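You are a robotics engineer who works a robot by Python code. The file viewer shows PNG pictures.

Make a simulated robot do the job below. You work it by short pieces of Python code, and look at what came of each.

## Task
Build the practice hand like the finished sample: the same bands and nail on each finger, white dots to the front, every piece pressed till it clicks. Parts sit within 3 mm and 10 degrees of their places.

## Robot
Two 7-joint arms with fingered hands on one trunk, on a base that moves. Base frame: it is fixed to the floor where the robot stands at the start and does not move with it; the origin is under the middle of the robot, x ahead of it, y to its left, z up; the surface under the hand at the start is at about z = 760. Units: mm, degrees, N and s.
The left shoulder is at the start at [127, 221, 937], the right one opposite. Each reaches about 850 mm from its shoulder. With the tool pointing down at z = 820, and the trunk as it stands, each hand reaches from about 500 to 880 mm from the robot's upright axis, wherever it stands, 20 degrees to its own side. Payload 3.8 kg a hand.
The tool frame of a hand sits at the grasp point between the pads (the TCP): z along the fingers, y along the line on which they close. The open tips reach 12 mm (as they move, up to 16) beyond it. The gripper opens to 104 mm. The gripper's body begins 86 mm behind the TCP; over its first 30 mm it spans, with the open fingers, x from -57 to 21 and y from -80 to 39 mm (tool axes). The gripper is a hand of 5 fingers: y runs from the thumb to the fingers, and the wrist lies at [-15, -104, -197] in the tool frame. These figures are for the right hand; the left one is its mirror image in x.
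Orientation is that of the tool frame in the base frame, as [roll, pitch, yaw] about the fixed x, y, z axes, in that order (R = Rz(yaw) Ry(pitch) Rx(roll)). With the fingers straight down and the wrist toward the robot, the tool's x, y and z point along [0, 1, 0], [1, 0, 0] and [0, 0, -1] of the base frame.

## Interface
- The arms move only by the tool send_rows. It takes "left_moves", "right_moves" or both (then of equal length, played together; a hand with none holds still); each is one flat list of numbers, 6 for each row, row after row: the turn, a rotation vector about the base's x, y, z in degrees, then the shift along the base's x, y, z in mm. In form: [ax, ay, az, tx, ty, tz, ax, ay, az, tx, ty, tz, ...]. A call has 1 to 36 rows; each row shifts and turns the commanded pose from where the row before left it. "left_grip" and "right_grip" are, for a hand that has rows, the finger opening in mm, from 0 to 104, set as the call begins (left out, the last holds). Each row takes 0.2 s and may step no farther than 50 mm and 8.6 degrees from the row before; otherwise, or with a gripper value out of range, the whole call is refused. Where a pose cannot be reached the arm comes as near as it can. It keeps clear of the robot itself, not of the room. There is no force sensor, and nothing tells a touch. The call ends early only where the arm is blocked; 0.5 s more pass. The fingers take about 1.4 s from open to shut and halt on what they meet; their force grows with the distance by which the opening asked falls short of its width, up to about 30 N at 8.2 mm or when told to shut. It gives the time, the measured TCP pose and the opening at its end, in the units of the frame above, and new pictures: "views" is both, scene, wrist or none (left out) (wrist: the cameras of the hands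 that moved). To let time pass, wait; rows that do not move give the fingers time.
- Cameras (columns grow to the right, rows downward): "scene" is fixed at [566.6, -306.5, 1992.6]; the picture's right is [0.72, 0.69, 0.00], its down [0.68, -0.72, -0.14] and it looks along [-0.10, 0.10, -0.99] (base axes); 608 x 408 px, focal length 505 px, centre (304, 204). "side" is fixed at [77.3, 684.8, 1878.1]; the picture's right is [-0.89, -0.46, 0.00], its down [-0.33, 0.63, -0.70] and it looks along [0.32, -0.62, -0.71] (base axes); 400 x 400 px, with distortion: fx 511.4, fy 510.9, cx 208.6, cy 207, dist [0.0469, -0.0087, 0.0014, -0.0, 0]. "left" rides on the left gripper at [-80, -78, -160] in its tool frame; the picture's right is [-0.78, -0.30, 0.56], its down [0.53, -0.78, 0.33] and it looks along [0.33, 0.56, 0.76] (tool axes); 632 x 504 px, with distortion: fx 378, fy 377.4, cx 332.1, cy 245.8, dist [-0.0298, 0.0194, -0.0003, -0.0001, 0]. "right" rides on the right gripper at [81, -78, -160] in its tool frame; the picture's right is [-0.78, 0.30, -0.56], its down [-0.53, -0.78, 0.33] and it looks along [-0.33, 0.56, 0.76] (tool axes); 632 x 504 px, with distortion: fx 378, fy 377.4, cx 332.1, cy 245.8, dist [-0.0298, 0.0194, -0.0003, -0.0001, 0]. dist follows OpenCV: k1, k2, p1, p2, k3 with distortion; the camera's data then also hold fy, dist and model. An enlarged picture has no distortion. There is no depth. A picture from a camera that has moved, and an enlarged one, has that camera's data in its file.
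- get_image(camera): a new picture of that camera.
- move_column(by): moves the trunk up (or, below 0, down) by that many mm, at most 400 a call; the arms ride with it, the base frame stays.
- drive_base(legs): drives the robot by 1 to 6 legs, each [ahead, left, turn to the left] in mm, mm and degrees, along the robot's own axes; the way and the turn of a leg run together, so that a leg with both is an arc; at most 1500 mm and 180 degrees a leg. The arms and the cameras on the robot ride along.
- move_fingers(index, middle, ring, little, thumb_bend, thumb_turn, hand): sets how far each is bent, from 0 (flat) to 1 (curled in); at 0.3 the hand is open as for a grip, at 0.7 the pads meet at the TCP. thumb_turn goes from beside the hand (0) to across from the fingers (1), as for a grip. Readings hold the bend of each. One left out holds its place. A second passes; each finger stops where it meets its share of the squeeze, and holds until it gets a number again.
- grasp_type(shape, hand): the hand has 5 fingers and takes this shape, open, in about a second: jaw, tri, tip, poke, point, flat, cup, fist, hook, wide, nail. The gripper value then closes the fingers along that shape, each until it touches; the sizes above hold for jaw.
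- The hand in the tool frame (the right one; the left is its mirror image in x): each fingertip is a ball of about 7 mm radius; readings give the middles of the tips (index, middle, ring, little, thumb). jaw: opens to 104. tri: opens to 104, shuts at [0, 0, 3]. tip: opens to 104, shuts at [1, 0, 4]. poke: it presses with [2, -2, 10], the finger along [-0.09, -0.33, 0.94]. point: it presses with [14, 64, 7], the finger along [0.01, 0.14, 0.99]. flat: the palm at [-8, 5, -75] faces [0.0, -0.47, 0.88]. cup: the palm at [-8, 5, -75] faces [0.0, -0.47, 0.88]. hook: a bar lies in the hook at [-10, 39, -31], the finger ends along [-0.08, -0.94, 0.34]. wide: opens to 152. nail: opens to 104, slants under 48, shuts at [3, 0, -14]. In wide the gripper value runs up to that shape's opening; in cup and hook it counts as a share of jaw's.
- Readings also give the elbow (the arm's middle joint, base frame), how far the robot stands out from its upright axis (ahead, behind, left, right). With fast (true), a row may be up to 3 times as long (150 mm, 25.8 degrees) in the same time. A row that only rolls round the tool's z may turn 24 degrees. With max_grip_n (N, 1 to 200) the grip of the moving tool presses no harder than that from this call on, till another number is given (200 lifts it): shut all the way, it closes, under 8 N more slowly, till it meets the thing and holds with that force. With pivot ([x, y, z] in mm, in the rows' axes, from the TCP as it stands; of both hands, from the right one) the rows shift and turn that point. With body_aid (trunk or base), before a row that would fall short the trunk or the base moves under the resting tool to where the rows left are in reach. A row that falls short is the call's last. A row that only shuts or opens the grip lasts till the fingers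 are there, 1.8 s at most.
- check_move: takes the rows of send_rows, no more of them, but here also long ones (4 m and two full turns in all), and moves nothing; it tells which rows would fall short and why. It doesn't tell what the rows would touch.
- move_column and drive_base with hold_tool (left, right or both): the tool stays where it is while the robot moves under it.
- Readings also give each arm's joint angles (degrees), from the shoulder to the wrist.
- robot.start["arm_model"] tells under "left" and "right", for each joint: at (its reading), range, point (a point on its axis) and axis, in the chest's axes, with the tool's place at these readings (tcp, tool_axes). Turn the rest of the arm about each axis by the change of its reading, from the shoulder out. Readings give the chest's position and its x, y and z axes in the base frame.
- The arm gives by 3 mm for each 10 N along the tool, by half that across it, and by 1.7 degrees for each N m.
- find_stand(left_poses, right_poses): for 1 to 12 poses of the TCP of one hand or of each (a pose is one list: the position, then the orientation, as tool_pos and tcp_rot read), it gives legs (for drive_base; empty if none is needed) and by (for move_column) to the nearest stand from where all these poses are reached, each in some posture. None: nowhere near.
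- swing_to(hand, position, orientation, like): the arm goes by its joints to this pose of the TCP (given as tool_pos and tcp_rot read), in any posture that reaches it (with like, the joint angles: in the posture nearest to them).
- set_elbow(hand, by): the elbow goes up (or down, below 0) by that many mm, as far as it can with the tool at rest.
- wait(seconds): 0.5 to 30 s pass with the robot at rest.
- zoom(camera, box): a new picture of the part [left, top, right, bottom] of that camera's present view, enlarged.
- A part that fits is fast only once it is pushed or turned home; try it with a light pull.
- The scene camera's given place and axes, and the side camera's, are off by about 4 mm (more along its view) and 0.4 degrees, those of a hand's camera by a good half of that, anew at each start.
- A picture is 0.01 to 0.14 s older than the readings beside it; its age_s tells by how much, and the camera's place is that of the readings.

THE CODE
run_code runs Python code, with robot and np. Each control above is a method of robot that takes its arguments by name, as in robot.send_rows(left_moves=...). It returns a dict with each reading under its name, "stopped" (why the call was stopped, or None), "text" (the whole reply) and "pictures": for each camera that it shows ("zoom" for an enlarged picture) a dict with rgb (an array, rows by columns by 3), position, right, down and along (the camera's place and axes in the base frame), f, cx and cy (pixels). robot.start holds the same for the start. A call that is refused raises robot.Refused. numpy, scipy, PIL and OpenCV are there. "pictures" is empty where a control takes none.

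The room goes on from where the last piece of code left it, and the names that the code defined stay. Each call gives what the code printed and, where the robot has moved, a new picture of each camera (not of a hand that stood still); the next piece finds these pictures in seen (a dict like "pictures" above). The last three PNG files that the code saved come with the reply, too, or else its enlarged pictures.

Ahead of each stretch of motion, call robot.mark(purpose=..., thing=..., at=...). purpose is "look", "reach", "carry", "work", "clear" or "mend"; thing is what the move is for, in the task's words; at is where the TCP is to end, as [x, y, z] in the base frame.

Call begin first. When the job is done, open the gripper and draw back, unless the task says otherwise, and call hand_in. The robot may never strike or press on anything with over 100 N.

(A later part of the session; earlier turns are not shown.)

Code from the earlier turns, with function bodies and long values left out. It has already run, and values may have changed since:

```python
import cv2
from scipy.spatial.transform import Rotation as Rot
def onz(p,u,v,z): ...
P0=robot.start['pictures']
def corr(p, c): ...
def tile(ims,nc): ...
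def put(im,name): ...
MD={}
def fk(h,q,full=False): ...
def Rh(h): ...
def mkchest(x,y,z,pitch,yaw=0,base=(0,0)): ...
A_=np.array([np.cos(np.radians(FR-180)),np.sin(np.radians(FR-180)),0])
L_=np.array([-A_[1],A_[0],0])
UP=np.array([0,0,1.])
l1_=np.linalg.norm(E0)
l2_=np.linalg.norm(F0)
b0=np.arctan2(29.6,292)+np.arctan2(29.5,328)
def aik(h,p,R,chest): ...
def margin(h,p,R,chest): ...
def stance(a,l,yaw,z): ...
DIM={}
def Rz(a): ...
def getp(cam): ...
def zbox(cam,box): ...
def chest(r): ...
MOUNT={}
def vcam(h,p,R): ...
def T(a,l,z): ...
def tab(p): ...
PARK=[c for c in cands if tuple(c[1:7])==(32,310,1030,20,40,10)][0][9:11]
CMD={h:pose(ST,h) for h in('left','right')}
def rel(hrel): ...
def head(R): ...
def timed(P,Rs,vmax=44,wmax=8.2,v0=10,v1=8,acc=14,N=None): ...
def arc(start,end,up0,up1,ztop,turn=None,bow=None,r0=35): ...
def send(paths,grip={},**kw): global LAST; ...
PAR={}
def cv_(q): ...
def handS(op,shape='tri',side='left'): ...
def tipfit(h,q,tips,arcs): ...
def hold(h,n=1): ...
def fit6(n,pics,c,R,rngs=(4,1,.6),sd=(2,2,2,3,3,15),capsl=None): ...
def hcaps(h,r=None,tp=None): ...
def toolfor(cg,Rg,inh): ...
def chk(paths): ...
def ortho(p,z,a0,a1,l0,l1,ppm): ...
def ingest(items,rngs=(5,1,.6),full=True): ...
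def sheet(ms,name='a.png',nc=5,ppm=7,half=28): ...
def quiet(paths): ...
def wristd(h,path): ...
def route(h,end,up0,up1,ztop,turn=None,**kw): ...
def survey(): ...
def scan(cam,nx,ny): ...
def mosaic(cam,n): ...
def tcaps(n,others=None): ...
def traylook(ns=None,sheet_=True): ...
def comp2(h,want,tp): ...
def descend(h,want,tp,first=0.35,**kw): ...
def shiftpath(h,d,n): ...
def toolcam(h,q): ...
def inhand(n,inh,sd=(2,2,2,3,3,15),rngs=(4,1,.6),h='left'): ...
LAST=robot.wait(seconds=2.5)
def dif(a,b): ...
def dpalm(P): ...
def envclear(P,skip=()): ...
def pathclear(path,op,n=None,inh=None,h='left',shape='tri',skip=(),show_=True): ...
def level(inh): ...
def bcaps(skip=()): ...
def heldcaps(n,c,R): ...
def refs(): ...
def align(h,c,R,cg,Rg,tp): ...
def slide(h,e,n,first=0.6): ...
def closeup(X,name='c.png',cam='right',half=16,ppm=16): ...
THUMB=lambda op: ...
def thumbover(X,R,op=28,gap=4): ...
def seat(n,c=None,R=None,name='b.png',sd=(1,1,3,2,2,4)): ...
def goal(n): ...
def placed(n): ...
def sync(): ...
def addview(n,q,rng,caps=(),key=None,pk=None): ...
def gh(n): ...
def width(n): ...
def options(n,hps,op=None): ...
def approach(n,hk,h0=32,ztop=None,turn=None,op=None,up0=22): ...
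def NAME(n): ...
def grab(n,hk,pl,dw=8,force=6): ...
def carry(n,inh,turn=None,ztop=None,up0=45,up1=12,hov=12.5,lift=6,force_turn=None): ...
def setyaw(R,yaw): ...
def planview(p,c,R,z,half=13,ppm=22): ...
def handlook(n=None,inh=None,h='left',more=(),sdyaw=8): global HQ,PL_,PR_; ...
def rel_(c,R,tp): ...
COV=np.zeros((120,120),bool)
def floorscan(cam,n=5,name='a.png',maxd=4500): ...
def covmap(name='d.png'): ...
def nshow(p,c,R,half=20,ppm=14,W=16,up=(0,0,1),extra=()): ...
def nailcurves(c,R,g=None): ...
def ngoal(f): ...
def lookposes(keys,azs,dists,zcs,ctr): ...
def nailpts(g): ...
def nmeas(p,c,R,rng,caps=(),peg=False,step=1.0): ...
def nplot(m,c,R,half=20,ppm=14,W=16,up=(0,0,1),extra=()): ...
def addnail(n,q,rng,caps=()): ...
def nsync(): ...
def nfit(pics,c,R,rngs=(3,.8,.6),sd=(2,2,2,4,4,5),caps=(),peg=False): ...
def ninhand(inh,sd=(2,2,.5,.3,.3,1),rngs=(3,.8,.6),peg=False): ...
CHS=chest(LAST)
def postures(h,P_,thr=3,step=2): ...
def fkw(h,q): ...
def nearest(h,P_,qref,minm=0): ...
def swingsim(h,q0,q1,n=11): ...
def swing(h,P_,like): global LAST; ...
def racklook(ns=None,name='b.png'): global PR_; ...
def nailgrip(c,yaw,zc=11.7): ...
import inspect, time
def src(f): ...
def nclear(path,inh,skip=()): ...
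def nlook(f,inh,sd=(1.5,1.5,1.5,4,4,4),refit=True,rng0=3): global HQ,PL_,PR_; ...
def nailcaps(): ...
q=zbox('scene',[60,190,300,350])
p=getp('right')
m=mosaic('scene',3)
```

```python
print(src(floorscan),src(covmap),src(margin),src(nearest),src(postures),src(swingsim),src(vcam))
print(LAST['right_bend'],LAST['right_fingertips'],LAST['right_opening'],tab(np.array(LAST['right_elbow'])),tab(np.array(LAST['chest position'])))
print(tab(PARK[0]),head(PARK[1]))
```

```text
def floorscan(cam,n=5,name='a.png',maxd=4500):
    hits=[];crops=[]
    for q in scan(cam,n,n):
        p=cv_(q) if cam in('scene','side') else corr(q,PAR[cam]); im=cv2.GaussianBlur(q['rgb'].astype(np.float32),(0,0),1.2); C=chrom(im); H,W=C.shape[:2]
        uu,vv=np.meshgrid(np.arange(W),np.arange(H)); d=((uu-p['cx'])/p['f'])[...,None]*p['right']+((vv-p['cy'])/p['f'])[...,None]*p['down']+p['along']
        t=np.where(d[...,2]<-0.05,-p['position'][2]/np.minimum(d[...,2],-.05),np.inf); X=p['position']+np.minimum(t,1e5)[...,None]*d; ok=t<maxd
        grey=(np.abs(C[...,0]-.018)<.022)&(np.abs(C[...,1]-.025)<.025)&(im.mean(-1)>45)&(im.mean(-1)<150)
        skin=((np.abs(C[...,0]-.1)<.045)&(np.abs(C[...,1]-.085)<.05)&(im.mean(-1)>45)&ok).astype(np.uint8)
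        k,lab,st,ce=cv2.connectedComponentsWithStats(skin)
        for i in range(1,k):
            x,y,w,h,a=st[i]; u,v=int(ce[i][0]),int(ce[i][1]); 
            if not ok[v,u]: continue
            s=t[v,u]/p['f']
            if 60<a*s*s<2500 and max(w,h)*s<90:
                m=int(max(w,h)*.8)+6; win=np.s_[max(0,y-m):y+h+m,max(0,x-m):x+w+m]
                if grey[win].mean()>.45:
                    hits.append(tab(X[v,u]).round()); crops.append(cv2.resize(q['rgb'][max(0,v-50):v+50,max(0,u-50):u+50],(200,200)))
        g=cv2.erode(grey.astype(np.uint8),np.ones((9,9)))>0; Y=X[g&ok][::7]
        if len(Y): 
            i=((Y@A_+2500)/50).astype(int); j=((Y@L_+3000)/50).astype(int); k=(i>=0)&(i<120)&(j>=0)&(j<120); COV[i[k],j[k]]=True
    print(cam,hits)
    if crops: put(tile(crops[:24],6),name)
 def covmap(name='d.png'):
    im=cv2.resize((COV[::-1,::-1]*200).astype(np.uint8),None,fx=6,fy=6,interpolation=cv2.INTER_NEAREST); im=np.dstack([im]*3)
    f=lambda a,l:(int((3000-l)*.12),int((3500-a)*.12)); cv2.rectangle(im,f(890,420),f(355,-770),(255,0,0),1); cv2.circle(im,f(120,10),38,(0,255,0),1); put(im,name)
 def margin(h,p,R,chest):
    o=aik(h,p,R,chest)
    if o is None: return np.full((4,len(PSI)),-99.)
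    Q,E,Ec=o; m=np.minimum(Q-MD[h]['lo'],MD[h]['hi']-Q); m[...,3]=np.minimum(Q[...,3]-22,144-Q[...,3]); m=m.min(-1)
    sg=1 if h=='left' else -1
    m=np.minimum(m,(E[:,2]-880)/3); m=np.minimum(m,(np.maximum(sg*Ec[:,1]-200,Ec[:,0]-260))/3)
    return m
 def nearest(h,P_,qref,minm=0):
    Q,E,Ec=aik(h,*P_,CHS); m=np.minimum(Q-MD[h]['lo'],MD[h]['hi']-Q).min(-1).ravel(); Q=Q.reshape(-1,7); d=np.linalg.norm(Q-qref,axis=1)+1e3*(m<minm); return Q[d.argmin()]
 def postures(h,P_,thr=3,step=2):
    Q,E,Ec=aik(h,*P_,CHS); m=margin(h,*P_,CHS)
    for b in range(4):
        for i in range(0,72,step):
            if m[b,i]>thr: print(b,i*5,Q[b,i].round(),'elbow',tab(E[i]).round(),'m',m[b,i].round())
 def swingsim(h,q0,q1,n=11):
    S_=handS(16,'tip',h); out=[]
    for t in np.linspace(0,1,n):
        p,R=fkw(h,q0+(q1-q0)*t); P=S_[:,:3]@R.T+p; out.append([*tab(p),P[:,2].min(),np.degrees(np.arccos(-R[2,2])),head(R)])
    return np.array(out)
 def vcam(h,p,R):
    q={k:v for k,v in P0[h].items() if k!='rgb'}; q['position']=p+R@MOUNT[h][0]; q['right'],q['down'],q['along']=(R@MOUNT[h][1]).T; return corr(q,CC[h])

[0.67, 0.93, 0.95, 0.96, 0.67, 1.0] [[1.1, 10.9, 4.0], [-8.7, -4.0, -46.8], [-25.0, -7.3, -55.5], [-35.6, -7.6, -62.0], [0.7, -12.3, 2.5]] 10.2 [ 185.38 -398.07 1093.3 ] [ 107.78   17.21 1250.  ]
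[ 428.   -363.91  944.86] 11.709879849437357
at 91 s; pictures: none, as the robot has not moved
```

```python
OCC=np.zeros((504,632),np.uint8); cv2.fillPoly(OCC,[np.array([(300,290),(340,225),(400,180),(430,165),(485,180),(632,325),(632,504),(525,504),(445,375),(370,395),(292,350)])],1)
ga,gl=np.meshgrid(np.arange(-100,1400,50.),np.arange(-1200,1000,50.)); FL=ga.reshape(-1,1)*A_+gl.reshape(-1,1)*L_
ci=((ga.ravel()+25+2500)/50).astype(int); cj=((gl.ravel()+25+3000)/50).astype(int); unseen=~COV[ci,cj]
wt=np.exp(-np.hypot(ga.ravel()-450,(gl.ravel()+150)*.7)/450)*unseen*(np.hypot(ga.ravel()-120,gl.ravel()-10)>330)
dk=np.array([T(120+r*np.cos(u),10+r*np.sin(u),270) for r in(200,260,310) for u in np.radians(np.arange(-120,61,15))])
PTS=np.r_[FL,dk]; WT=np.r_[wt,np.full(len(dk),.6)]; k=WT>.02; PTS=PTS[k]; WT=WT[k]; PT_=np.c_[PTS@A_,PTS@L_,PTS[:,2]]
def visible(C):
    c=tab(C); ok=np.ones(len(PTS),bool)
    for z in(760,725,690):
        if c[2]>z:
            X=c+(PT_-c)*((c[2]-z)/(c[2]-PT_[:,2]))[:,None]; ok&=~((X[:,0]>355)&(X[:,0]<890)&(X[:,1]>-770)&(X[:,1]<420))
    for z,r in((60,330),(160,330),(262,330),(350,150),(450,150),(550,150),(650,150)):
        t=(c[2]-z)/(c[2]-PT_[:,2]); X=c+(PT_-c)*t[:,None]; ok&=~((np.hypot(X[:,0]-120,X[:,1]-10)<r)&(t<1)&(t>0))
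    return ok
Sx=handS(16,'tip','right'); cand=[]
for ca in(-50,30,110,190):
  for cl in(-650,-570,-490,-410):
    for cz in(720,800,880,960):
      C=T(ca,cl,cz); vis=visible(C); D=PTS-C
      for hd_ in range(-30,91,15):
        for tl in range(-30,51,10):
          for rl in(-20,0,20):
            R=rel(hd_)@Rot.from_euler('xy',[-tl,rl],degrees=True).as_matrix(); Rc=R@MOUNT['right'][1]; d=D@Rc; z=np.maximum(d[:,2],1e-3)
            u=332+378*d[:,0]/z; v=246+378*d[:,1]/z; ok=vis&(u>5)&(u<627)&(v>5)&(v<499); ok[ok]=OCC[v[ok].astype(int),u[ok].astype(int)]==0
            cand.append((WT[ok].sum(),ca,cl,cz,hd_,tl,rl,C-R@MOUNT['right'][0],R,ok))
cand.sort(key=lambda c:-c[0]); print(WT.sum()); good=[]
for c in cand[:3000]:
    p,R=c[7:9]; P=Sx[:,:3]@R.T+p; 
    if ((P@A_>315)&(P[:,2]<850)).any() or np.hypot(P@A_-120,P@L_-10).min()<400: continue
    m=margin('right',p,R,CHS)
    if m.max()>8: good.append(c); print(round(c[0],1),c[1:7],tab(p).round(),m.max(1).round(),c[9][-len(dk):].sum())
    if len(good)>14: break
```

```text
143.08010628499102
Traceback (most recent call last):
  File "code107", line 31, in <module>
    m=margin('right',p,R,CHS)
  File "code12", line 30, in margin
    o=aik(h,p,R,chest)
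  File "code12", line 16, in aik
    Sh=np.array([39.6,221.1*sg,0]); Rc=cR.T@R; W=cR.T@(np.array(p)-cp)+Rc@WT[h]-Sh; d=np.linalg.norm(W)
                                                                          ~~^^^
IndexError: only integers, slices (`:`), ellipsis (`...`), numpy.newaxis (`None`) and integer or boolean arrays are valid indices
at 91 s; pictures: none, as the robot has not moved
```

```python
import linecache,re
allsrc={k:''.join(v[2]) for k,v in linecache.cache.items() if k.startswith('code')}
print(len(allsrc))
for nm in ['WT','OCC','FL','PTS','PT_','wt','dk','ga','gl','ci','cj','visible','cand','good','unseen','Sx']:
    hits=[(k,l.strip()[:260]) for k,s in allsrc.items() for l in s.split('\n') if re.search(r'(?<![\w.\'])'+nm+r'(?![\w\'])',l) and int(k[4:])<106]
    print(nm,len(hits),hits[:3] if nm in('WT','OCC','FL','PTS','PT_') else '')
```

```text
109
WT 4 [('code12', "R0={h:fk(h,np.zeros(7))[1] for h in MD}; WT={h:R0[h].T@(np.array([39.8,221.1*(1 if h=='left' else -1),-620])-fk(h,np.zeros(7))[0]) for h in MD}"), ('code12', 'print(WT)'), ('code12', 'Sh=np.array([39.6,221.1*sg,0]); Rc=cR.T@R; W=cR.T@(np.array(p)-cp)+Rc@WT[h]-Sh; d=np.linalg.norm(W)')]
OCC 0 []
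FL 0 []
PTS 0 []
PT_ 0 []
wt 0 
dk 0 
ga 0 
gl 0 
ci 0 
cj 0 
visible 0 
cand 0 
good 0 
unseen 0 
Sx 2
at 91 s; pictures: none, as the robot has not moved
```

```python
WGT=WT
_R0={h:fk(h,np.zeros(7))[1] for h in MD}; WT={h:_R0[h].T@(np.array([39.8,221.1*(1 if h=='left' else -1),-620])-fk(h,np.zeros(7))[0]) for h in MD}; print(WT)
good=[]
for c in cand[:6000]:
    p,R=c[7:9]; P=Sx[:,:3]@R.T+p
    if ((P@A_>315)&(P[:,2]<850)).any() or np.hypot(P@A_-120,P@L_-10).min()<400: continue
    m=margin('right',p,R,CHS)
    if m.max()>8: good.append(c); print(round(c[0],1),c[1:7],tab(p).round(),m.max(1).round(),c[9][-len(dk):].sum())
    if len(good)>14: break
print(cand[0][:7])
```

```text
{'left': array([  15.02, -104.55, -197.16]), 'right': array([ -14.96, -104.46, -197.16])}
96.6 (-50, -650, 960, 60, 0, -20) [ 102. -648.  838.] [32. 37.  1. 29.] 24
96.1 (-50, -410, 960, -30, -10, 20) [ -17. -450.  772.] [26. 26. 34. 43.] 25
94.7 (-50, -570, 960, 45, 0, -20) [  97. -607.  838.] [32. 32. 14. 45.] 14
94.1 (-50, -570, 960, 60, 0, -20) [ 102. -568.  838.] [29. 29. 18. 45.] 25
94.0 (-50, -490, 960, 45, 0, -20) [  97. -527.  838.] [29. 29. 21. 38.] 18
93.9 (-50, -650, 960, 75, -10, -20) [  92. -638.  828.] [27. 33. 13. 49.] 28
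92.7 (-50, -490, 960, -30, -10, 20) [ -17. -530.  772.] [33. 33. 35. 47.] 22
92.3 (-50, -410, 960, 45, 0, -20) [  97. -447.  838.] [25. 25. 25. 25.] 22
91.4 (-50, -650, 960, 45, 0, -20) [  97. -687.  838.] [34. 34.  2.  4.] 7
91.4 (-50, -410, 880, -30, -10, 20) [ -17. -450.  692.] [30. 30.  9.  9.] 23
91.2 (-50, -410, 960, 30, 0, -20) [  82. -484.  838.] [27. 27. 25. 27.] 14
90.9 (-50, -490, 960, -15, -10, 20) [  -8. -520.  772.] [30. 30. 22. 48.] 28
90.9 (-50, -570, 960, 45, 10, -20) [ 112. -585.  853.] [31. 31. 10. 47.] 17
90.7 (-50, -570, 960, -15, -10, 20) [  -8. -600.  772.] [35. 35. 10. 10.] 24
90.7 (-50, -650, 960, 45, 10, -20) [ 112. -665.  853.] [30. 30. -3. -3.] 13
(np.float64(96.61054684227662), -50, -650, 960, 60, 0, -20)
at 91 s; pictures: none, as the robot has not moved
```

```python
q=zbox('scene',[0,0,120,80]); put(q['rgb'],'a.png'); ps=cv_({**P0['scene'],'cam':'scene'})
for uv in((45,50),(0,55),(25,20),(10,0)):
    print(uv,[tab(onz(ps,*uv,z)).round().tolist() for z in(0,400,800)])
put(cv2.resize(P0['scene']['rgb'],None,fx=1.5,fy=1.5),'b.png'); put(cv2.resize(P0['side']['rgb'],None,fx=2,fy=2),'c.png')
```

```text
(45, 50) [[-700.0, -665.0, 0.0], [-431.0, -549.0, 400.0], [-162.0, -433.0, 800.0]]
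(0, 55) [[-762.0, -844.0, 0.0], [-481.0, -692.0, 400.0], [-199.0, -540.0, 800.0]]
(25, 20) [[-863.0, -693.0, 0.0], [-561.0, -571.0, 400.0], [-260.0, -450.0, 800.0]]
(10, 0) [[-977.0, -718.0, 0.0], [-652.0, -591.0, 400.0], [-328.0, -465.0, 800.0]]
at 91 s; pictures: a.png, b.png, c.png
```

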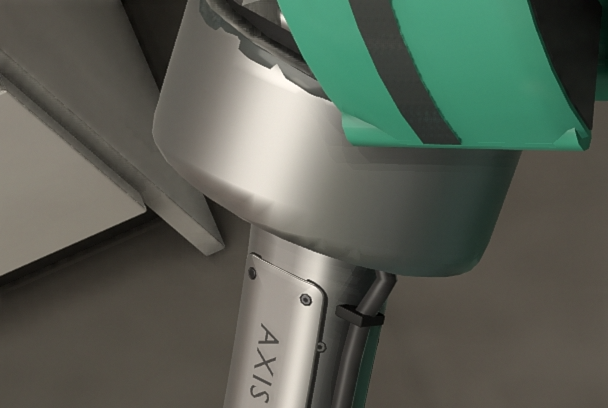

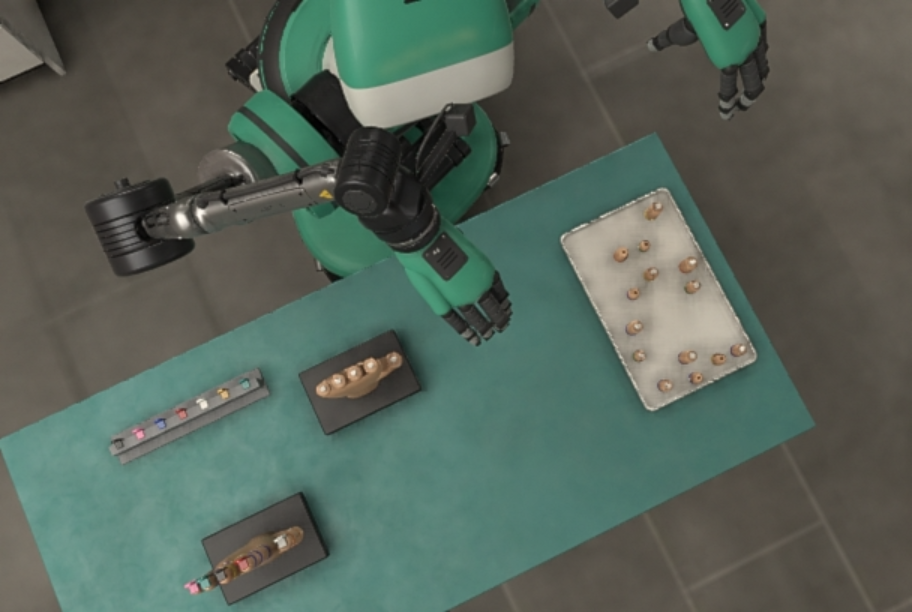

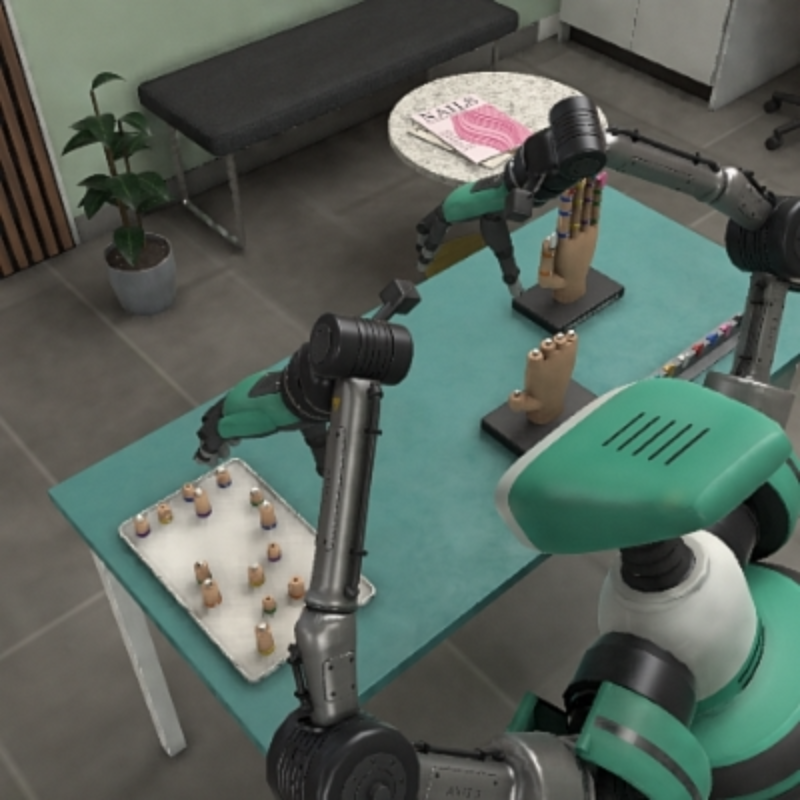

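```python
c=[c for c in good if c[1:7]==(-50,-490,960,45,0,-20)][0]; VP=(c[7],c[8])
path=timed(*arc(CMD['right'],VP,20,0,1010,bow=-60*L_)); print([tab(p).round().tolist() for p,R in path]); print(wristd('right',path).round())
ok=chk(dict(right=path)); cl=pathclear(path,24,h='right',shape='tip')
if ok and cl>8:
    robot.mark(purpose='look',thing='dropped white nail and green base piece',at=[float(x) for x in VP[0]])
    r=send(dict(right=path),dict(right=24))
    put(mosaic('right',3),'a.png')
```

```text
[[505.0, -140.0, 969.0], [492.0, -158.0, 984.0], [469.0, -192.0, 991.0], [444.0, -226.0, 995.0], [418.0, -261.0, 997.0], [391.0, -295.0, 998.0], [364.0, -327.0, 998.0], [335.0, -359.0, 996.0], [305.0, -390.0, 992.0], [273.0, -419.0, 987.0], [240.0, -445.0, 979.0], [206.0, -469.0, 968.0], [172.0, -490.0, 952.0], [140.0, -507.0, 929.0], [115.0, -519.0, 900.0], [102.0, -525.0, 872.0], [98.0, -527.0, 851.0], [97.0, -527.0, 838.0]]
[368. 351. 325. 303. 285. 272. 266. 267. 273. 285. 301. 321. 344. 369. 395. 414. 427. 434.]
hand clearance 24.5 to oT at row 0 of 18; 
right t 94.5 tab [  98.39 -528.01  836.8 ] head 45.1 err [ 1.42 -0.61 -1.15] rot [0.14 0.14 0.1 ] open 25.2 q [  83.  116. -124.  103.  144.  -42. -136.] chest z 1249.3
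at 95 s; pictures: scene, right, side, a.png
```

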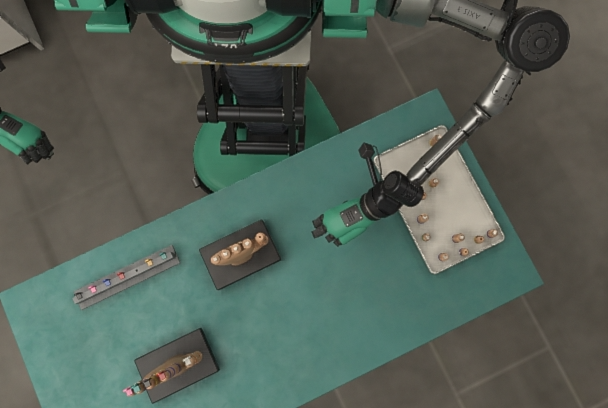

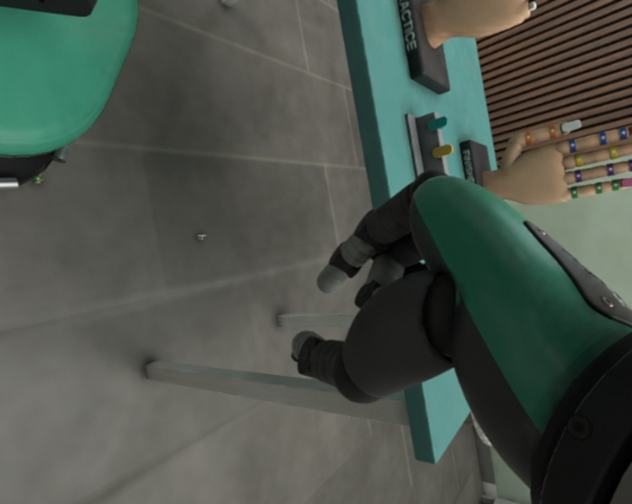

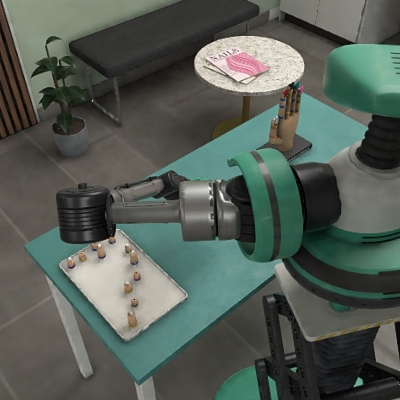

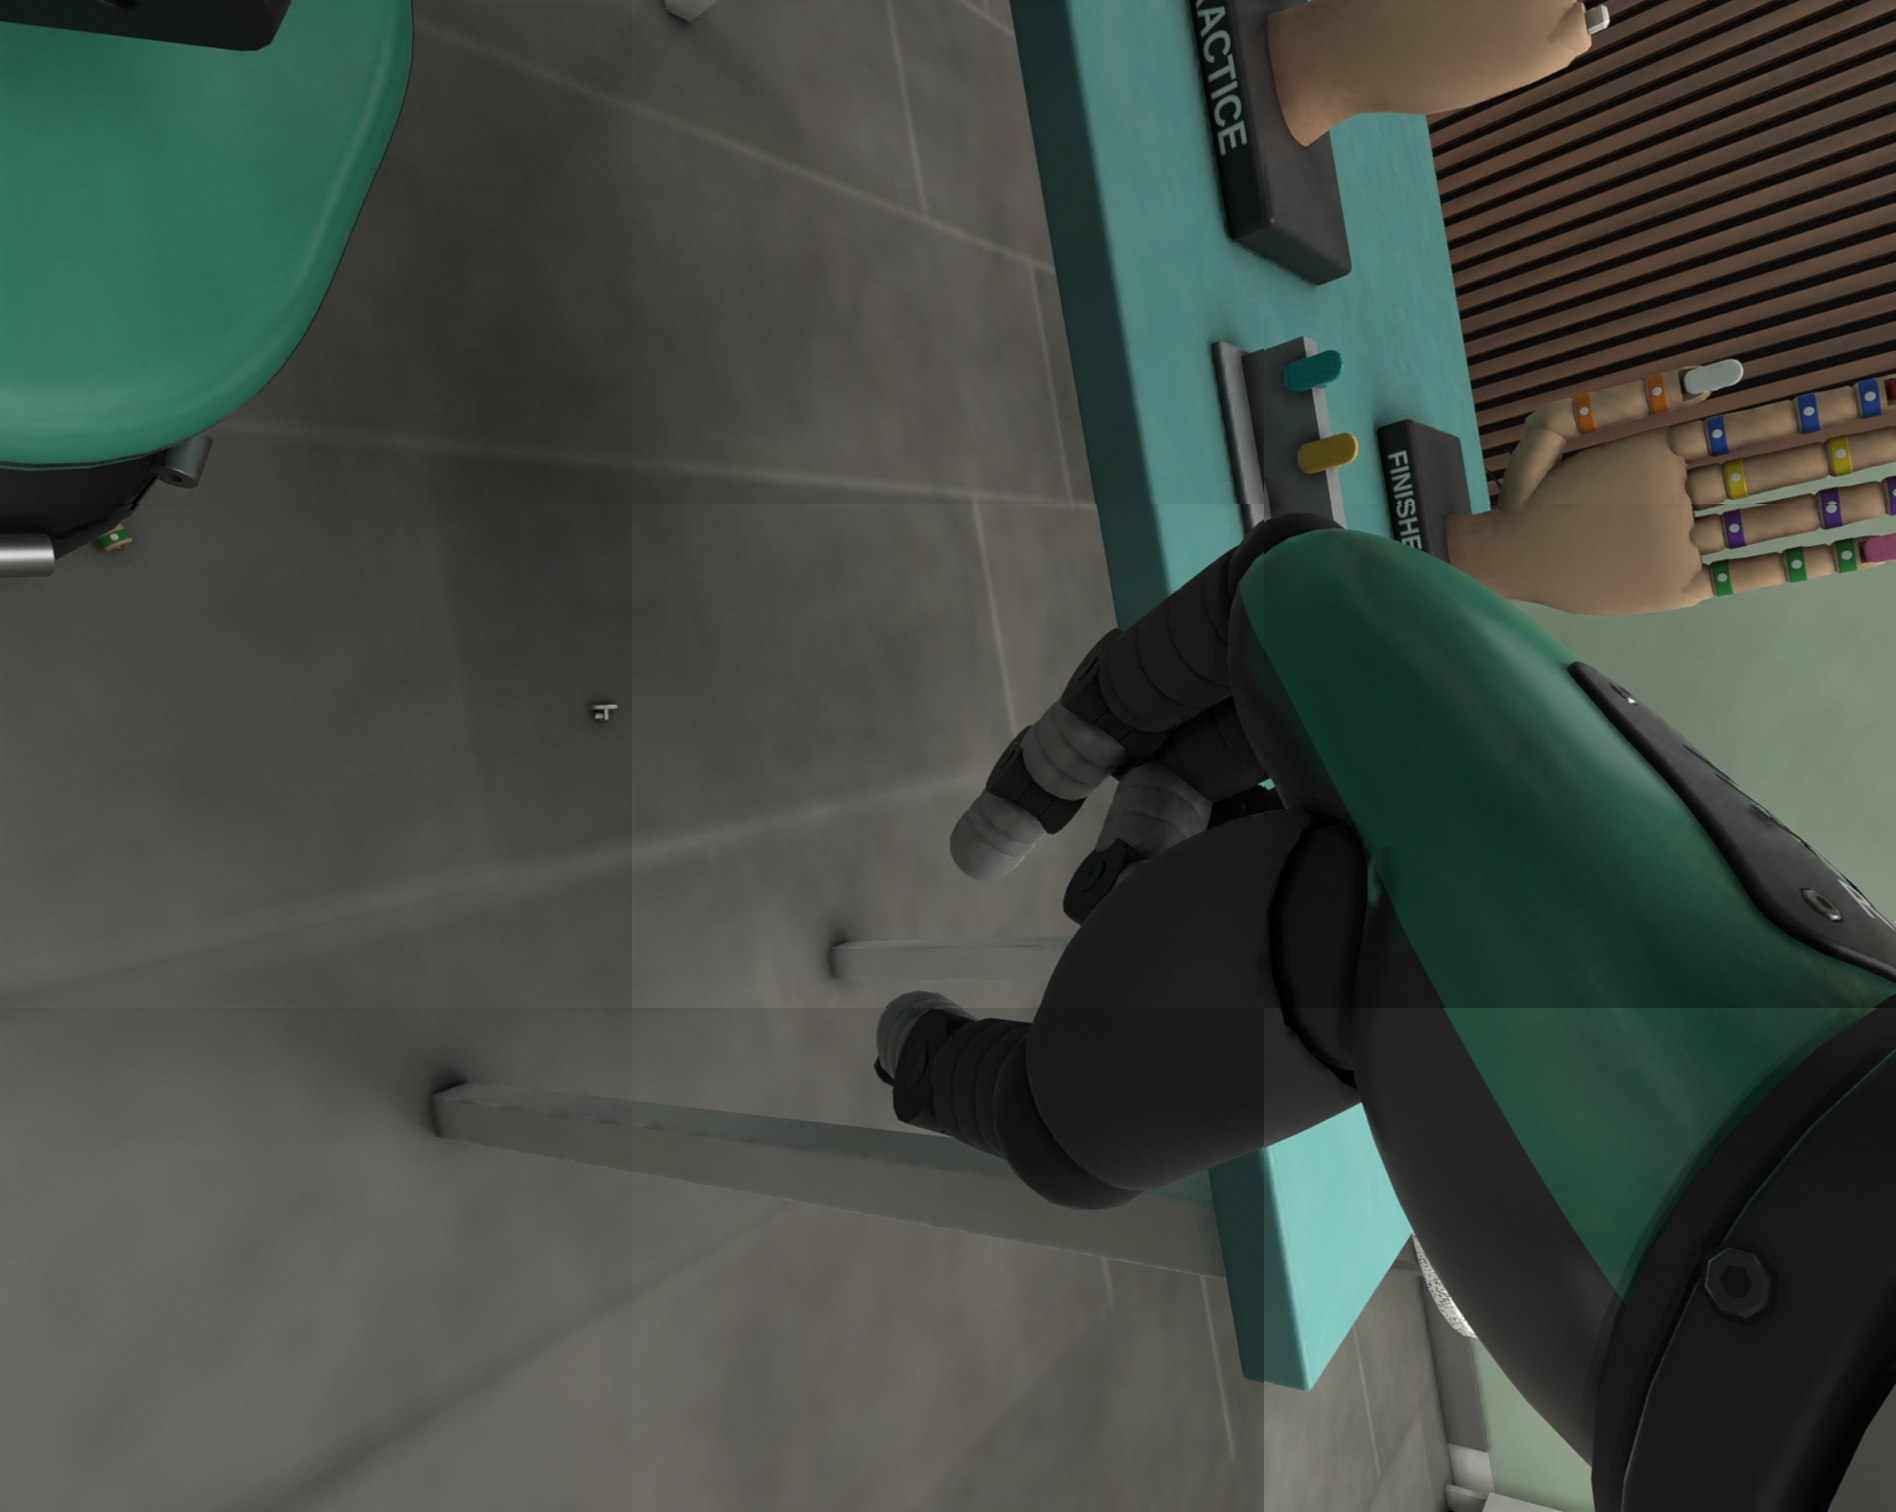

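```python
pr=getp('right'); pc=corr(pr,PAR['right']); ims=[]
for nm,uv,z in(('white',(201,237),6),('gP',(38,179),9)):
    X=onz(pc,*uv,z); print(nm,X.round(),tab(X).round()); globals()['F_'+nm]=X
    q=zbox('right',[max(0,uv[0]-30),uv[1]-24,max(0,uv[0]-30)+60,uv[1]+24]); ims.append(q['rgb'])
put(tile(ims,2),'a.png')
print(robot.start['text'][:2500])
```

```text
white [ 408. -604.    6.] [ 595. -420.    6.]
gP [ 120. -323.    9.] [ 227. -260.    9.]
clock: 0.0
left_tool_pos: [490.5, 165.5, 1156.8]
left_tcp_rot: [180.0, 0.0, 90.0]
left_opening: 103.7
left_shape: jaw
left_bend: [0.3, 0.3, 0.3, 0.3, 0.3, 0.97]
left_fingertips: [[-6.0, 58.1, 3.2], [11.0, 59.1, 4.6], [27.6, 59.9, -0.3], [42.8, 57.0, -19.1], [0.2, -58.7, 1.6]]
left_joint angles: [157.8, 39.2, -69.0, 86.4, 93.6, -115.2, 48.9]
left_elbow: [300.1, 382.6, 1112.1]
right_tool_pos: [460.7, -191.9, 1146.7]
right_tcp_rot: [179.9, 0.1, 90.1]
right_opening: 103.4
right_shape: jaw
right_bend: [0.3, 0.3, 0.3, 0.3, 0.3, 0.97]
right_fingertips: [[5.5, 57.9, 3.8], [-11.2, 58.7, 3.9], [-27.6, 59.3, 0.3], [-42.9, 57.4, -18.7], [0.0, -59.4, 2.3]]
right_joint angles: [21.2, 137.5, 55.2, 93.8, 124.3, -90.9, 40.3]
right_elbow: [157.9, -397.0, 1167.2]
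trunk travel left (down, up): [-50.0, 406.0]
robot x, y, heading: [1.7, -1.3, 0.3]
stands out: [566.0, 316.0, 461.0, 480.0]
chest position: [90.9, 0.2, 952.4]
chest axes: [[0.9097, 0.0, -0.4153], [0.0, 1.0, 0.0], [0.4153, 0.0, 0.9097]]
at 95 s; pictures: a.png
```

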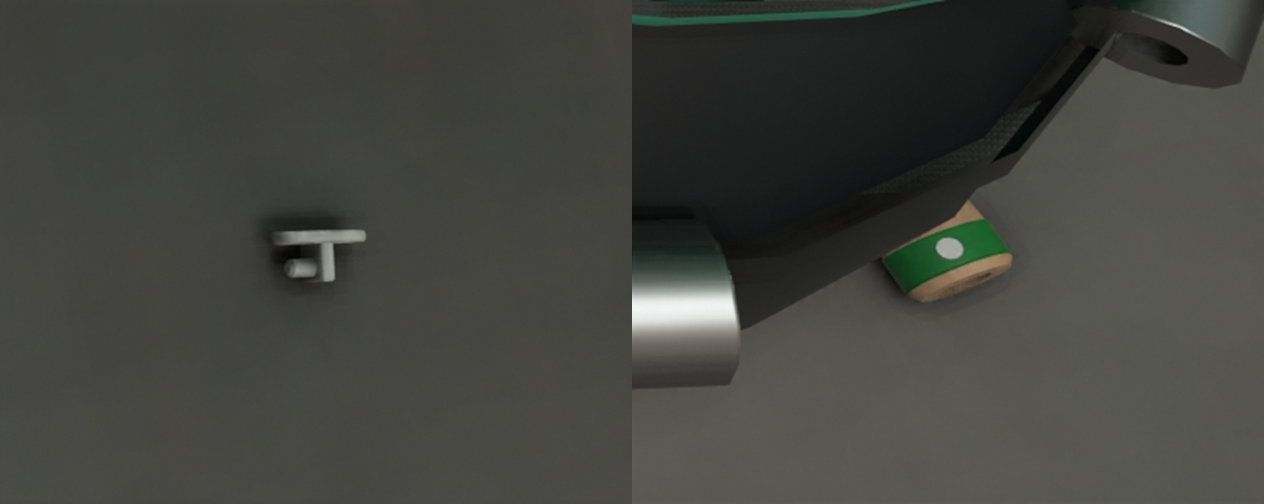

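```python
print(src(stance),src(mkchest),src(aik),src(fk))
print(MD['right']['lo'],MD['right']['hi'])
for k,s in allsrc.items():
    if 'find_stand' in s and int(k[4:])<106: print(k); print('\n'.join(l for l in s.split('\n') if 'find_stand' in l or 'for ' in l)[:900])
import json; print(json.dumps(robot.start['arm_model'])[:3000])
```

```text
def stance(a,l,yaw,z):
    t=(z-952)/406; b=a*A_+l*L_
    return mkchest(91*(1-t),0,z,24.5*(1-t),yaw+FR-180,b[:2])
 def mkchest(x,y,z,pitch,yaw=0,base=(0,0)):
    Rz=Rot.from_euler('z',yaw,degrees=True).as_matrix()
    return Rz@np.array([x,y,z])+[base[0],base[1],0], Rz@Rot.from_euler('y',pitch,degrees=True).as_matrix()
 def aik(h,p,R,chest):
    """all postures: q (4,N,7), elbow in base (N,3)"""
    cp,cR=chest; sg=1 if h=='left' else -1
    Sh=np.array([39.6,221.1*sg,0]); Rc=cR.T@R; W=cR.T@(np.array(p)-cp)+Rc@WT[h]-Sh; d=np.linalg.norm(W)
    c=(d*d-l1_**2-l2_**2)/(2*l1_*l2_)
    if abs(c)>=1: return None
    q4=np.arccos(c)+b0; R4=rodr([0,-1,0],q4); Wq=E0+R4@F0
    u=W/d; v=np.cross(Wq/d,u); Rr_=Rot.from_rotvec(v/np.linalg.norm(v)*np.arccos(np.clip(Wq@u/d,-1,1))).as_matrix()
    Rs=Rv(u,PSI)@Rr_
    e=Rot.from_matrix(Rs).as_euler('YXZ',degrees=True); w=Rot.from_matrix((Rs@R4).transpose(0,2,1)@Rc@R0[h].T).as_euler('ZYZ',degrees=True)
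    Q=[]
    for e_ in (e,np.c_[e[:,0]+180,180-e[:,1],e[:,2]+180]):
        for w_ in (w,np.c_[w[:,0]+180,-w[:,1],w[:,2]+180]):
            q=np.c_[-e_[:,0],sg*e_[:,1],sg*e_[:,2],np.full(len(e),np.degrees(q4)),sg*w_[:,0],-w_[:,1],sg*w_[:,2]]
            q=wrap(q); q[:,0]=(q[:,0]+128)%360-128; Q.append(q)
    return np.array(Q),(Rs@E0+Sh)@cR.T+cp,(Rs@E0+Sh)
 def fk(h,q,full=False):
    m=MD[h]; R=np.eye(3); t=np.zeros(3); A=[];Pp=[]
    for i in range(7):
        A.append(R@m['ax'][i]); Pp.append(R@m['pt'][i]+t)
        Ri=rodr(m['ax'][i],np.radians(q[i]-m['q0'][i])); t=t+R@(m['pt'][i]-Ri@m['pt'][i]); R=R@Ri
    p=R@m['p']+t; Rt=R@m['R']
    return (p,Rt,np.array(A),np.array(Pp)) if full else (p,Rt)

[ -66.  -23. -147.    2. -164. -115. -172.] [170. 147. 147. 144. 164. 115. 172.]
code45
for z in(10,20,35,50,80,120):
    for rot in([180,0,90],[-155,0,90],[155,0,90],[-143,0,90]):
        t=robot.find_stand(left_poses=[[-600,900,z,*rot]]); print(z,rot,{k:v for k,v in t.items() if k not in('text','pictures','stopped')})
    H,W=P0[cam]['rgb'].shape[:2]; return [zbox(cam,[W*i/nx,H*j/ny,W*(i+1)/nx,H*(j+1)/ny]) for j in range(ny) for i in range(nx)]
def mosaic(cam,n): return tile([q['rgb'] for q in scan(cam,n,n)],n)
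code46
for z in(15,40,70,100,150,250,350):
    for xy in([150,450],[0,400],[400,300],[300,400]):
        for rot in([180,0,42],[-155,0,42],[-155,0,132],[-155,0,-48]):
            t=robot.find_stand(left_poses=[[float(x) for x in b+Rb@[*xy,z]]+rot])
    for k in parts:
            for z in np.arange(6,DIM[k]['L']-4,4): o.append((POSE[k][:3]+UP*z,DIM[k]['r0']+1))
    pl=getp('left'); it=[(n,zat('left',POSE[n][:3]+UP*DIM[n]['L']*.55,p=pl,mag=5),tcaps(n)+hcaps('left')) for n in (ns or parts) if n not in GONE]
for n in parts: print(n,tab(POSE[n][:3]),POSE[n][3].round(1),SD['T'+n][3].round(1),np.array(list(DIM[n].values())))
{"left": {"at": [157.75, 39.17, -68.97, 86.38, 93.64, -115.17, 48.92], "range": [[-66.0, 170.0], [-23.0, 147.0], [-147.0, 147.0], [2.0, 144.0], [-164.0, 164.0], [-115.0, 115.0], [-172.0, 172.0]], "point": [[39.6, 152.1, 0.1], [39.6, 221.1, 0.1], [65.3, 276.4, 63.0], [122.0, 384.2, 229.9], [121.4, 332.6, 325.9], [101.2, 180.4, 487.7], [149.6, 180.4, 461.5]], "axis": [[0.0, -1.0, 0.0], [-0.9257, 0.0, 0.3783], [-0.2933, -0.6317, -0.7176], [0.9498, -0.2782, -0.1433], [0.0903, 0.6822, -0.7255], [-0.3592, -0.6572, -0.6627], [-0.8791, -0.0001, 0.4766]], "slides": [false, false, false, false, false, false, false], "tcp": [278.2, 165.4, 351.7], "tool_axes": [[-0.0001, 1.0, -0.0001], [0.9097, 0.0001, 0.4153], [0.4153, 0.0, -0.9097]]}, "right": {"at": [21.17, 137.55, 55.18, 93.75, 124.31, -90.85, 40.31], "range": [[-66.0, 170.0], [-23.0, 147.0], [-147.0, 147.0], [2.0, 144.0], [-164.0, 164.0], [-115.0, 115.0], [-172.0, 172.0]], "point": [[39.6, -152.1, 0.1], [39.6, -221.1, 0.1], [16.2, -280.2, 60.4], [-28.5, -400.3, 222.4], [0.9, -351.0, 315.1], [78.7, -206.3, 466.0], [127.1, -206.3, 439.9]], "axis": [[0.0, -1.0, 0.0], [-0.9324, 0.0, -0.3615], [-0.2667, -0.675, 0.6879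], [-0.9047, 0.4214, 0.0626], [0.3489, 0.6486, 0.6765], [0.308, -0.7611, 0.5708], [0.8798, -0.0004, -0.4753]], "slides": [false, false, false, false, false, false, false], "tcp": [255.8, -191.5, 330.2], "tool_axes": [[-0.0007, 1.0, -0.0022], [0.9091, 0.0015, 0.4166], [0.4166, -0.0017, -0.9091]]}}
at 95 s; pictures: none, as the robot has not moved
```

```python
def hang(h,yaw,lean=0,leanaz=0):
    """tool orientation with the wrist straight above the TCP (leaning by lean degrees toward leanaz)"""
    w=WT[h]/np.linalg.norm(WT[h]); R=Rh(0); v=R@w; ax=np.cross(v,UP); R=Rot.from_rotvec(ax/np.linalg.norm(ax)*np.arccos(v@UP)).as_matrix()@R
    R=Rz(yaw)@R
    if lean: R=Rot.from_rotvec(np.radians(lean)*np.cross(UP,Rz(leanaz)@[1,0,0])).as_matrix()@R
    return R
def eul(R): return [float(x) for x in Rot.from_matrix(R).as_euler('xyz',degrees=True)]
b=np.array([120.6,-28.7,0]); Rb=Rz(-47.7)
t0=time.time()
for z in(15,40,60,80,100,130):
    res_=[]
    for xy in([200,-330],[100,-380],[300,-300]):
        for yaw in(0,90,180,270):
            t=robot.find_stand(right_poses=[[float(x) for x in b+Rb@[*xy,z]]+eul(Rb@hang('right',yaw,8,110))])
            if t.get('legs') is not None: res_.append((xy,yaw,t['legs'],t['by']))
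    print(z,res_[:4],len(res_))
print(t['text'],time.time()-t0)
```

```text
15 [] 0
40 [] 0
60 [] 0
80 [] 0
100 [([200, -330], 0, [], -300.0), ([200, -330], 90, [], -300.0), ([200, -330], 180, [], -300.0), ([200, -330], 270, [], -300.0)] 12
130 [([200, -330], 0, [], -300.0), ([200, -330], 90, [], -300.0), ([200, -330], 180, [], -300.0), ([200, -330], 270, [], -300.0)] 12
legs: []
by: -300.0 10.55806565284729
at 95 s; pictures: scene, side
```

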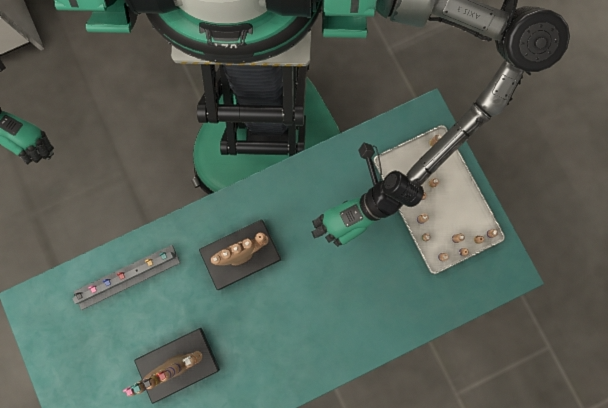

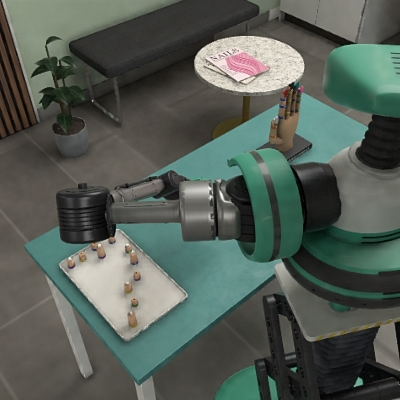

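```python
def lowest(xy,lean=None,lo=40,hi=200,it=6,yaw=0):
    sh=np.array([125,-221,915.]); best=None
    for _ in range(it):
        z=(lo+hi)/2; d=sh-np.array([*xy,z]); ln=np.degrees(np.arctan2(np.hypot(*d[:2]),d[2])); az=np.degrees(np.arctan2(d[1],d[0]))
        t=robot.find_stand(right_poses=[[float(x) for x in b+Rb@[*xy,z]]+eul(Rb@hang('right',yaw,ln,az))])
        if t.get('legs')==[]: hi=z; best=(z,t['by'])
        else: lo=z
    return best,lo
LW=[]
for xy in([130,-330],[130,-400],[130,-520],[300,-330],[-50,-330],[400,-221],[250,-280]):
    o=lowest(xy); print(xy,o); LW.append((xy,o))
```

```text
[130, -330] ((90.0, -300.0), 87.5)
[130, -400] ((190.0, -300.0), 187.5)
[130, -520] (None, 197.5)
[300, -330] ((105.0, -300.0), 102.5)
[-50, -330] (None, 197.5)
[400, -221] ((125.0, -300.0), 122.5)
[250, -280] ((92.5, -300.0), 90.0)
at 95 s; pictures: scene, side
```

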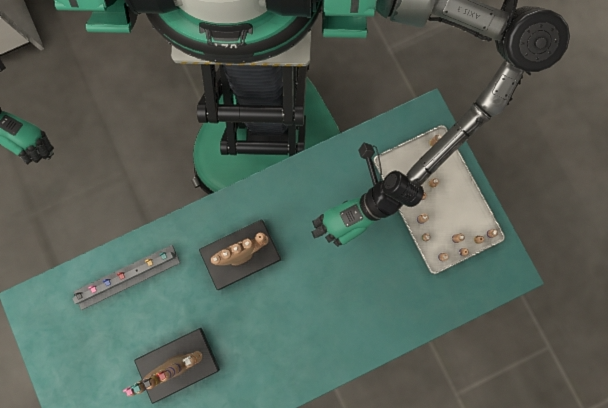

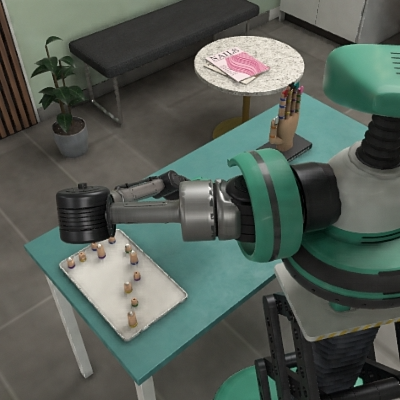

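```python
ch=chest(LAST); SH=ch[0]+ch[1]@[39.6,-221.1,0]; print(SH,l1_,l2_,b0)
dirn=Rb@np.array([0.05,-0.2,-1]); dirn/=np.linalg.norm(dirn)
ln=np.degrees(np.arccos(-dirn[2])); az=np.degrees(np.arctan2(-dirn[1],-dirn[0]))
for yaw in(0,60):
    Rt=hang('right',-47.7+yaw,ln,az); e=(SH+dirn*780,Rt)
    path=timed(*arc(CMD['right'],e,0,0,0),v0=40,v1=40)[-20:]
    path=[path[len(path)//2],e]+[(SH+dirn*d,Rt) for d in np.arange(800,880,4)]
    print(yaw,quiet(dict(right=path)))
```

```text
[ -30.74 -197.66 1247.28] 293.49643950140177 329.323928678133 0.19072245592835127
0 right hand would fall short: row 1, 2, 3, 4, 5, 6, 7, 8, 9, 10, 11, 12, 13, 14, 15, 16, 17, 18, 19, 20, 21, 22 (row 1: joint 3, 5 at its end (1 is at the shoulder); short by 99.0 mm and 20.0 degrees; the last pose is in reach with the trunk moved by -100.0 mm; with body_aid the robot looks for a place from which the rows are in reach)
right fingertips at the last pose, as now bent (base frame): [[-120.0, -359.0, 378.0], [-114.0, -355.0, 434.0], [-124.0, -365.0, 448.0], [-129.0, -373.0, 456.0], [-140.0, -330.0, 395.0]]
60 right hand would fall short: row 16, 17, 18, 19, 20, 21, 22 (row 16: the arm is stretched; short by 5.0 mm and 0.0 degrees; the last pose is in reach with the trunk moved by -100.0 mm; with body_aid the robot looks for a place from which the rows are in reach)
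right fingertips at the last pose, as now bent (base frame): [[-115.0, -345.0, 375.0], [-104.0, -339.0, 430.0], [-98.0, -353.0, 443.0], [-93.0, -361.0, 450.0], [-146.0, -348.0, 399.0]]
at 95 s; pictures: scene, side
```

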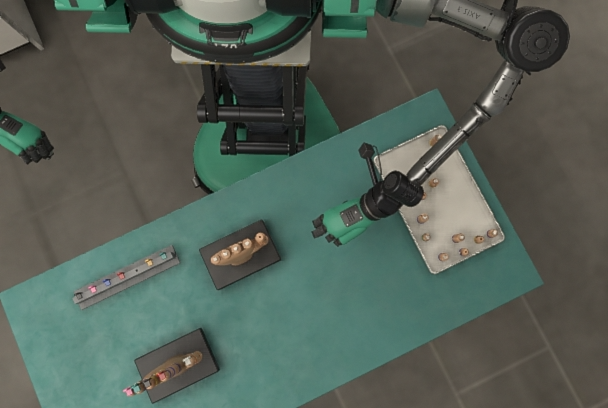

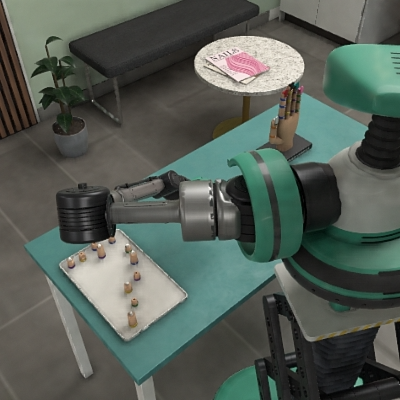

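```python
q=zbox('right',[8,155,68,203]); qc=corr(q,PAR['right'])
a_=onz(qc,278,272,9.3); b_=onz(qc,372,238,9.3); print('band ends',tab(a_),tab(b_),np.linalg.norm(a_-b_))
ax=np.cross(UP,(b_-a_)/np.linalg.norm(b_-a_)); print('axis az (base frame)',np.degrees(np.arctan2(ax[1],ax[0])),DIM['gP'])
# deck outline from the right camera at several heights against the scene camera
ps=cv_(getp('scene'))
deckR=[(0,156),(30,155),(60,148),(85,130),(100,113),(120,75),(133,42),(137,15)]
deckS=[(194,150),(195,135),(200,124),(308,78),(318,92),(330,112),(340,131)]
for z in(180,230,280):
    f=lambda X:(Rb.T@(X-b))[:2].round().tolist()
    print(z,[f(onz(pc,*uv,z)) for uv in deckR]); print('   ',[f(onz(ps,*uv,z)) for uv in deckS])
print('guard',[f(onz(pc,*uv,z)) for uv,z in(((18,186),60),((52,172),60),((62,160),100))])
```

```text
band ends [ 219.69 -263.89    9.3 ] [ 236.47 -256.45    9.3 ] 18.354421155679795
axis az (base frame) 93.19049736510942 {'r0': np.float64(9.43193621719633), 'r1': np.float64(8.596550989520669), 'L': np.float64(31.774415386982202)}
180 [[135.0, -246.0], [169.0, -224.0], [203.0, -187.0], [227.0, -131.0], [239.0, -81.0], [246.0, 23.0], [245.0, 116.0], [233.0, 186.0]]
    [[41.0, -288.0], [-16.0, -287.0], [-59.0, -271.0], [-246.0, 127.0], [-192.0, 166.0], [-114.0, 212.0], [-42.0, 250.0]]
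230 [[131.0, -265.0], [163.0, -243.0], [195.0, -210.0], [218.0, -157.0], [229.0, -110.0], [235.0, -13.0], [234.0, 75.0], [223.0, 140.0]]
    [[54.0, -276.0], [-2.0, -275.0], [-43.0, -260.0], [-225.0, 128.0], [-172.0, 165.0], [-97.0, 210.0], [-27.0, 247.0]]
280 [[127.0, -283.0], [157.0, -263.0], [187.0, -232.0], [208.0, -182.0], [218.0, -139.0], [225.0, -48.0], [224.0, 33.0], [213.0, 94.0]]
    [[67.0, -264.0], [13.0, -264.0], [-27.0, -248.0], [-205.0, 128.0], [-153.0, 165.0], [-80.0, 208.0], [-12.0, 244.0]]
guard [[186.0, -245.0], [226.0, -191.0], [227.0, -174.0]]
at 95 s; pictures: 1154_zoom.png
```

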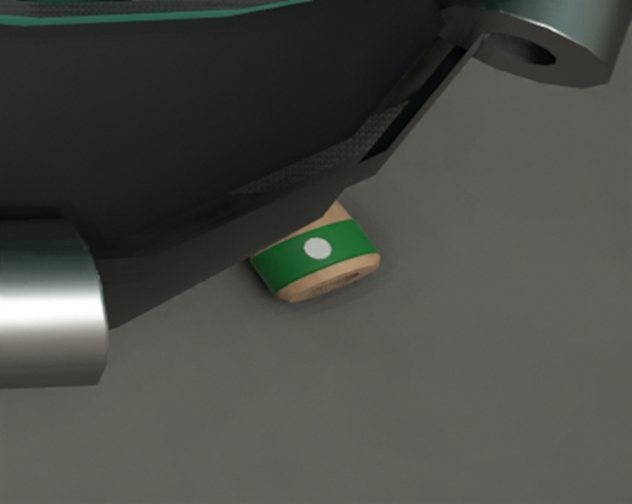

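```python
robot.mark(purpose='mend',thing='green base piece on the floor',at=[float(x) for x in F_gP])
r=robot.move_fingers(index=0.0,middle=0.2,hand='right'); LAST=r
print(r['right_bend'],r['right_fingertips'],r['right_opening'],r['right_shape'],r['clock'])
f=np.array(r['right_fingertips']); print(np.linalg.norm(f-WT['right'],axis=1))
put(mosaic('right',2),'a.png')
```

```text
[0.51, 0.89, 0.95, 0.96, 0.6, 1.0] [[3.8, 31.6, 5.1], [-10.5, -1.4, -40.8], [-25.0, -7.3, -55.5], [-35.6, -7.6, -62.0], [-0.1, -19.9, 3.1]] 36.9 fingers 95.8
[244.48 187.32 172.07 167.56 217.89]
at 96 s; pictures: scene, right, side, a.png
```

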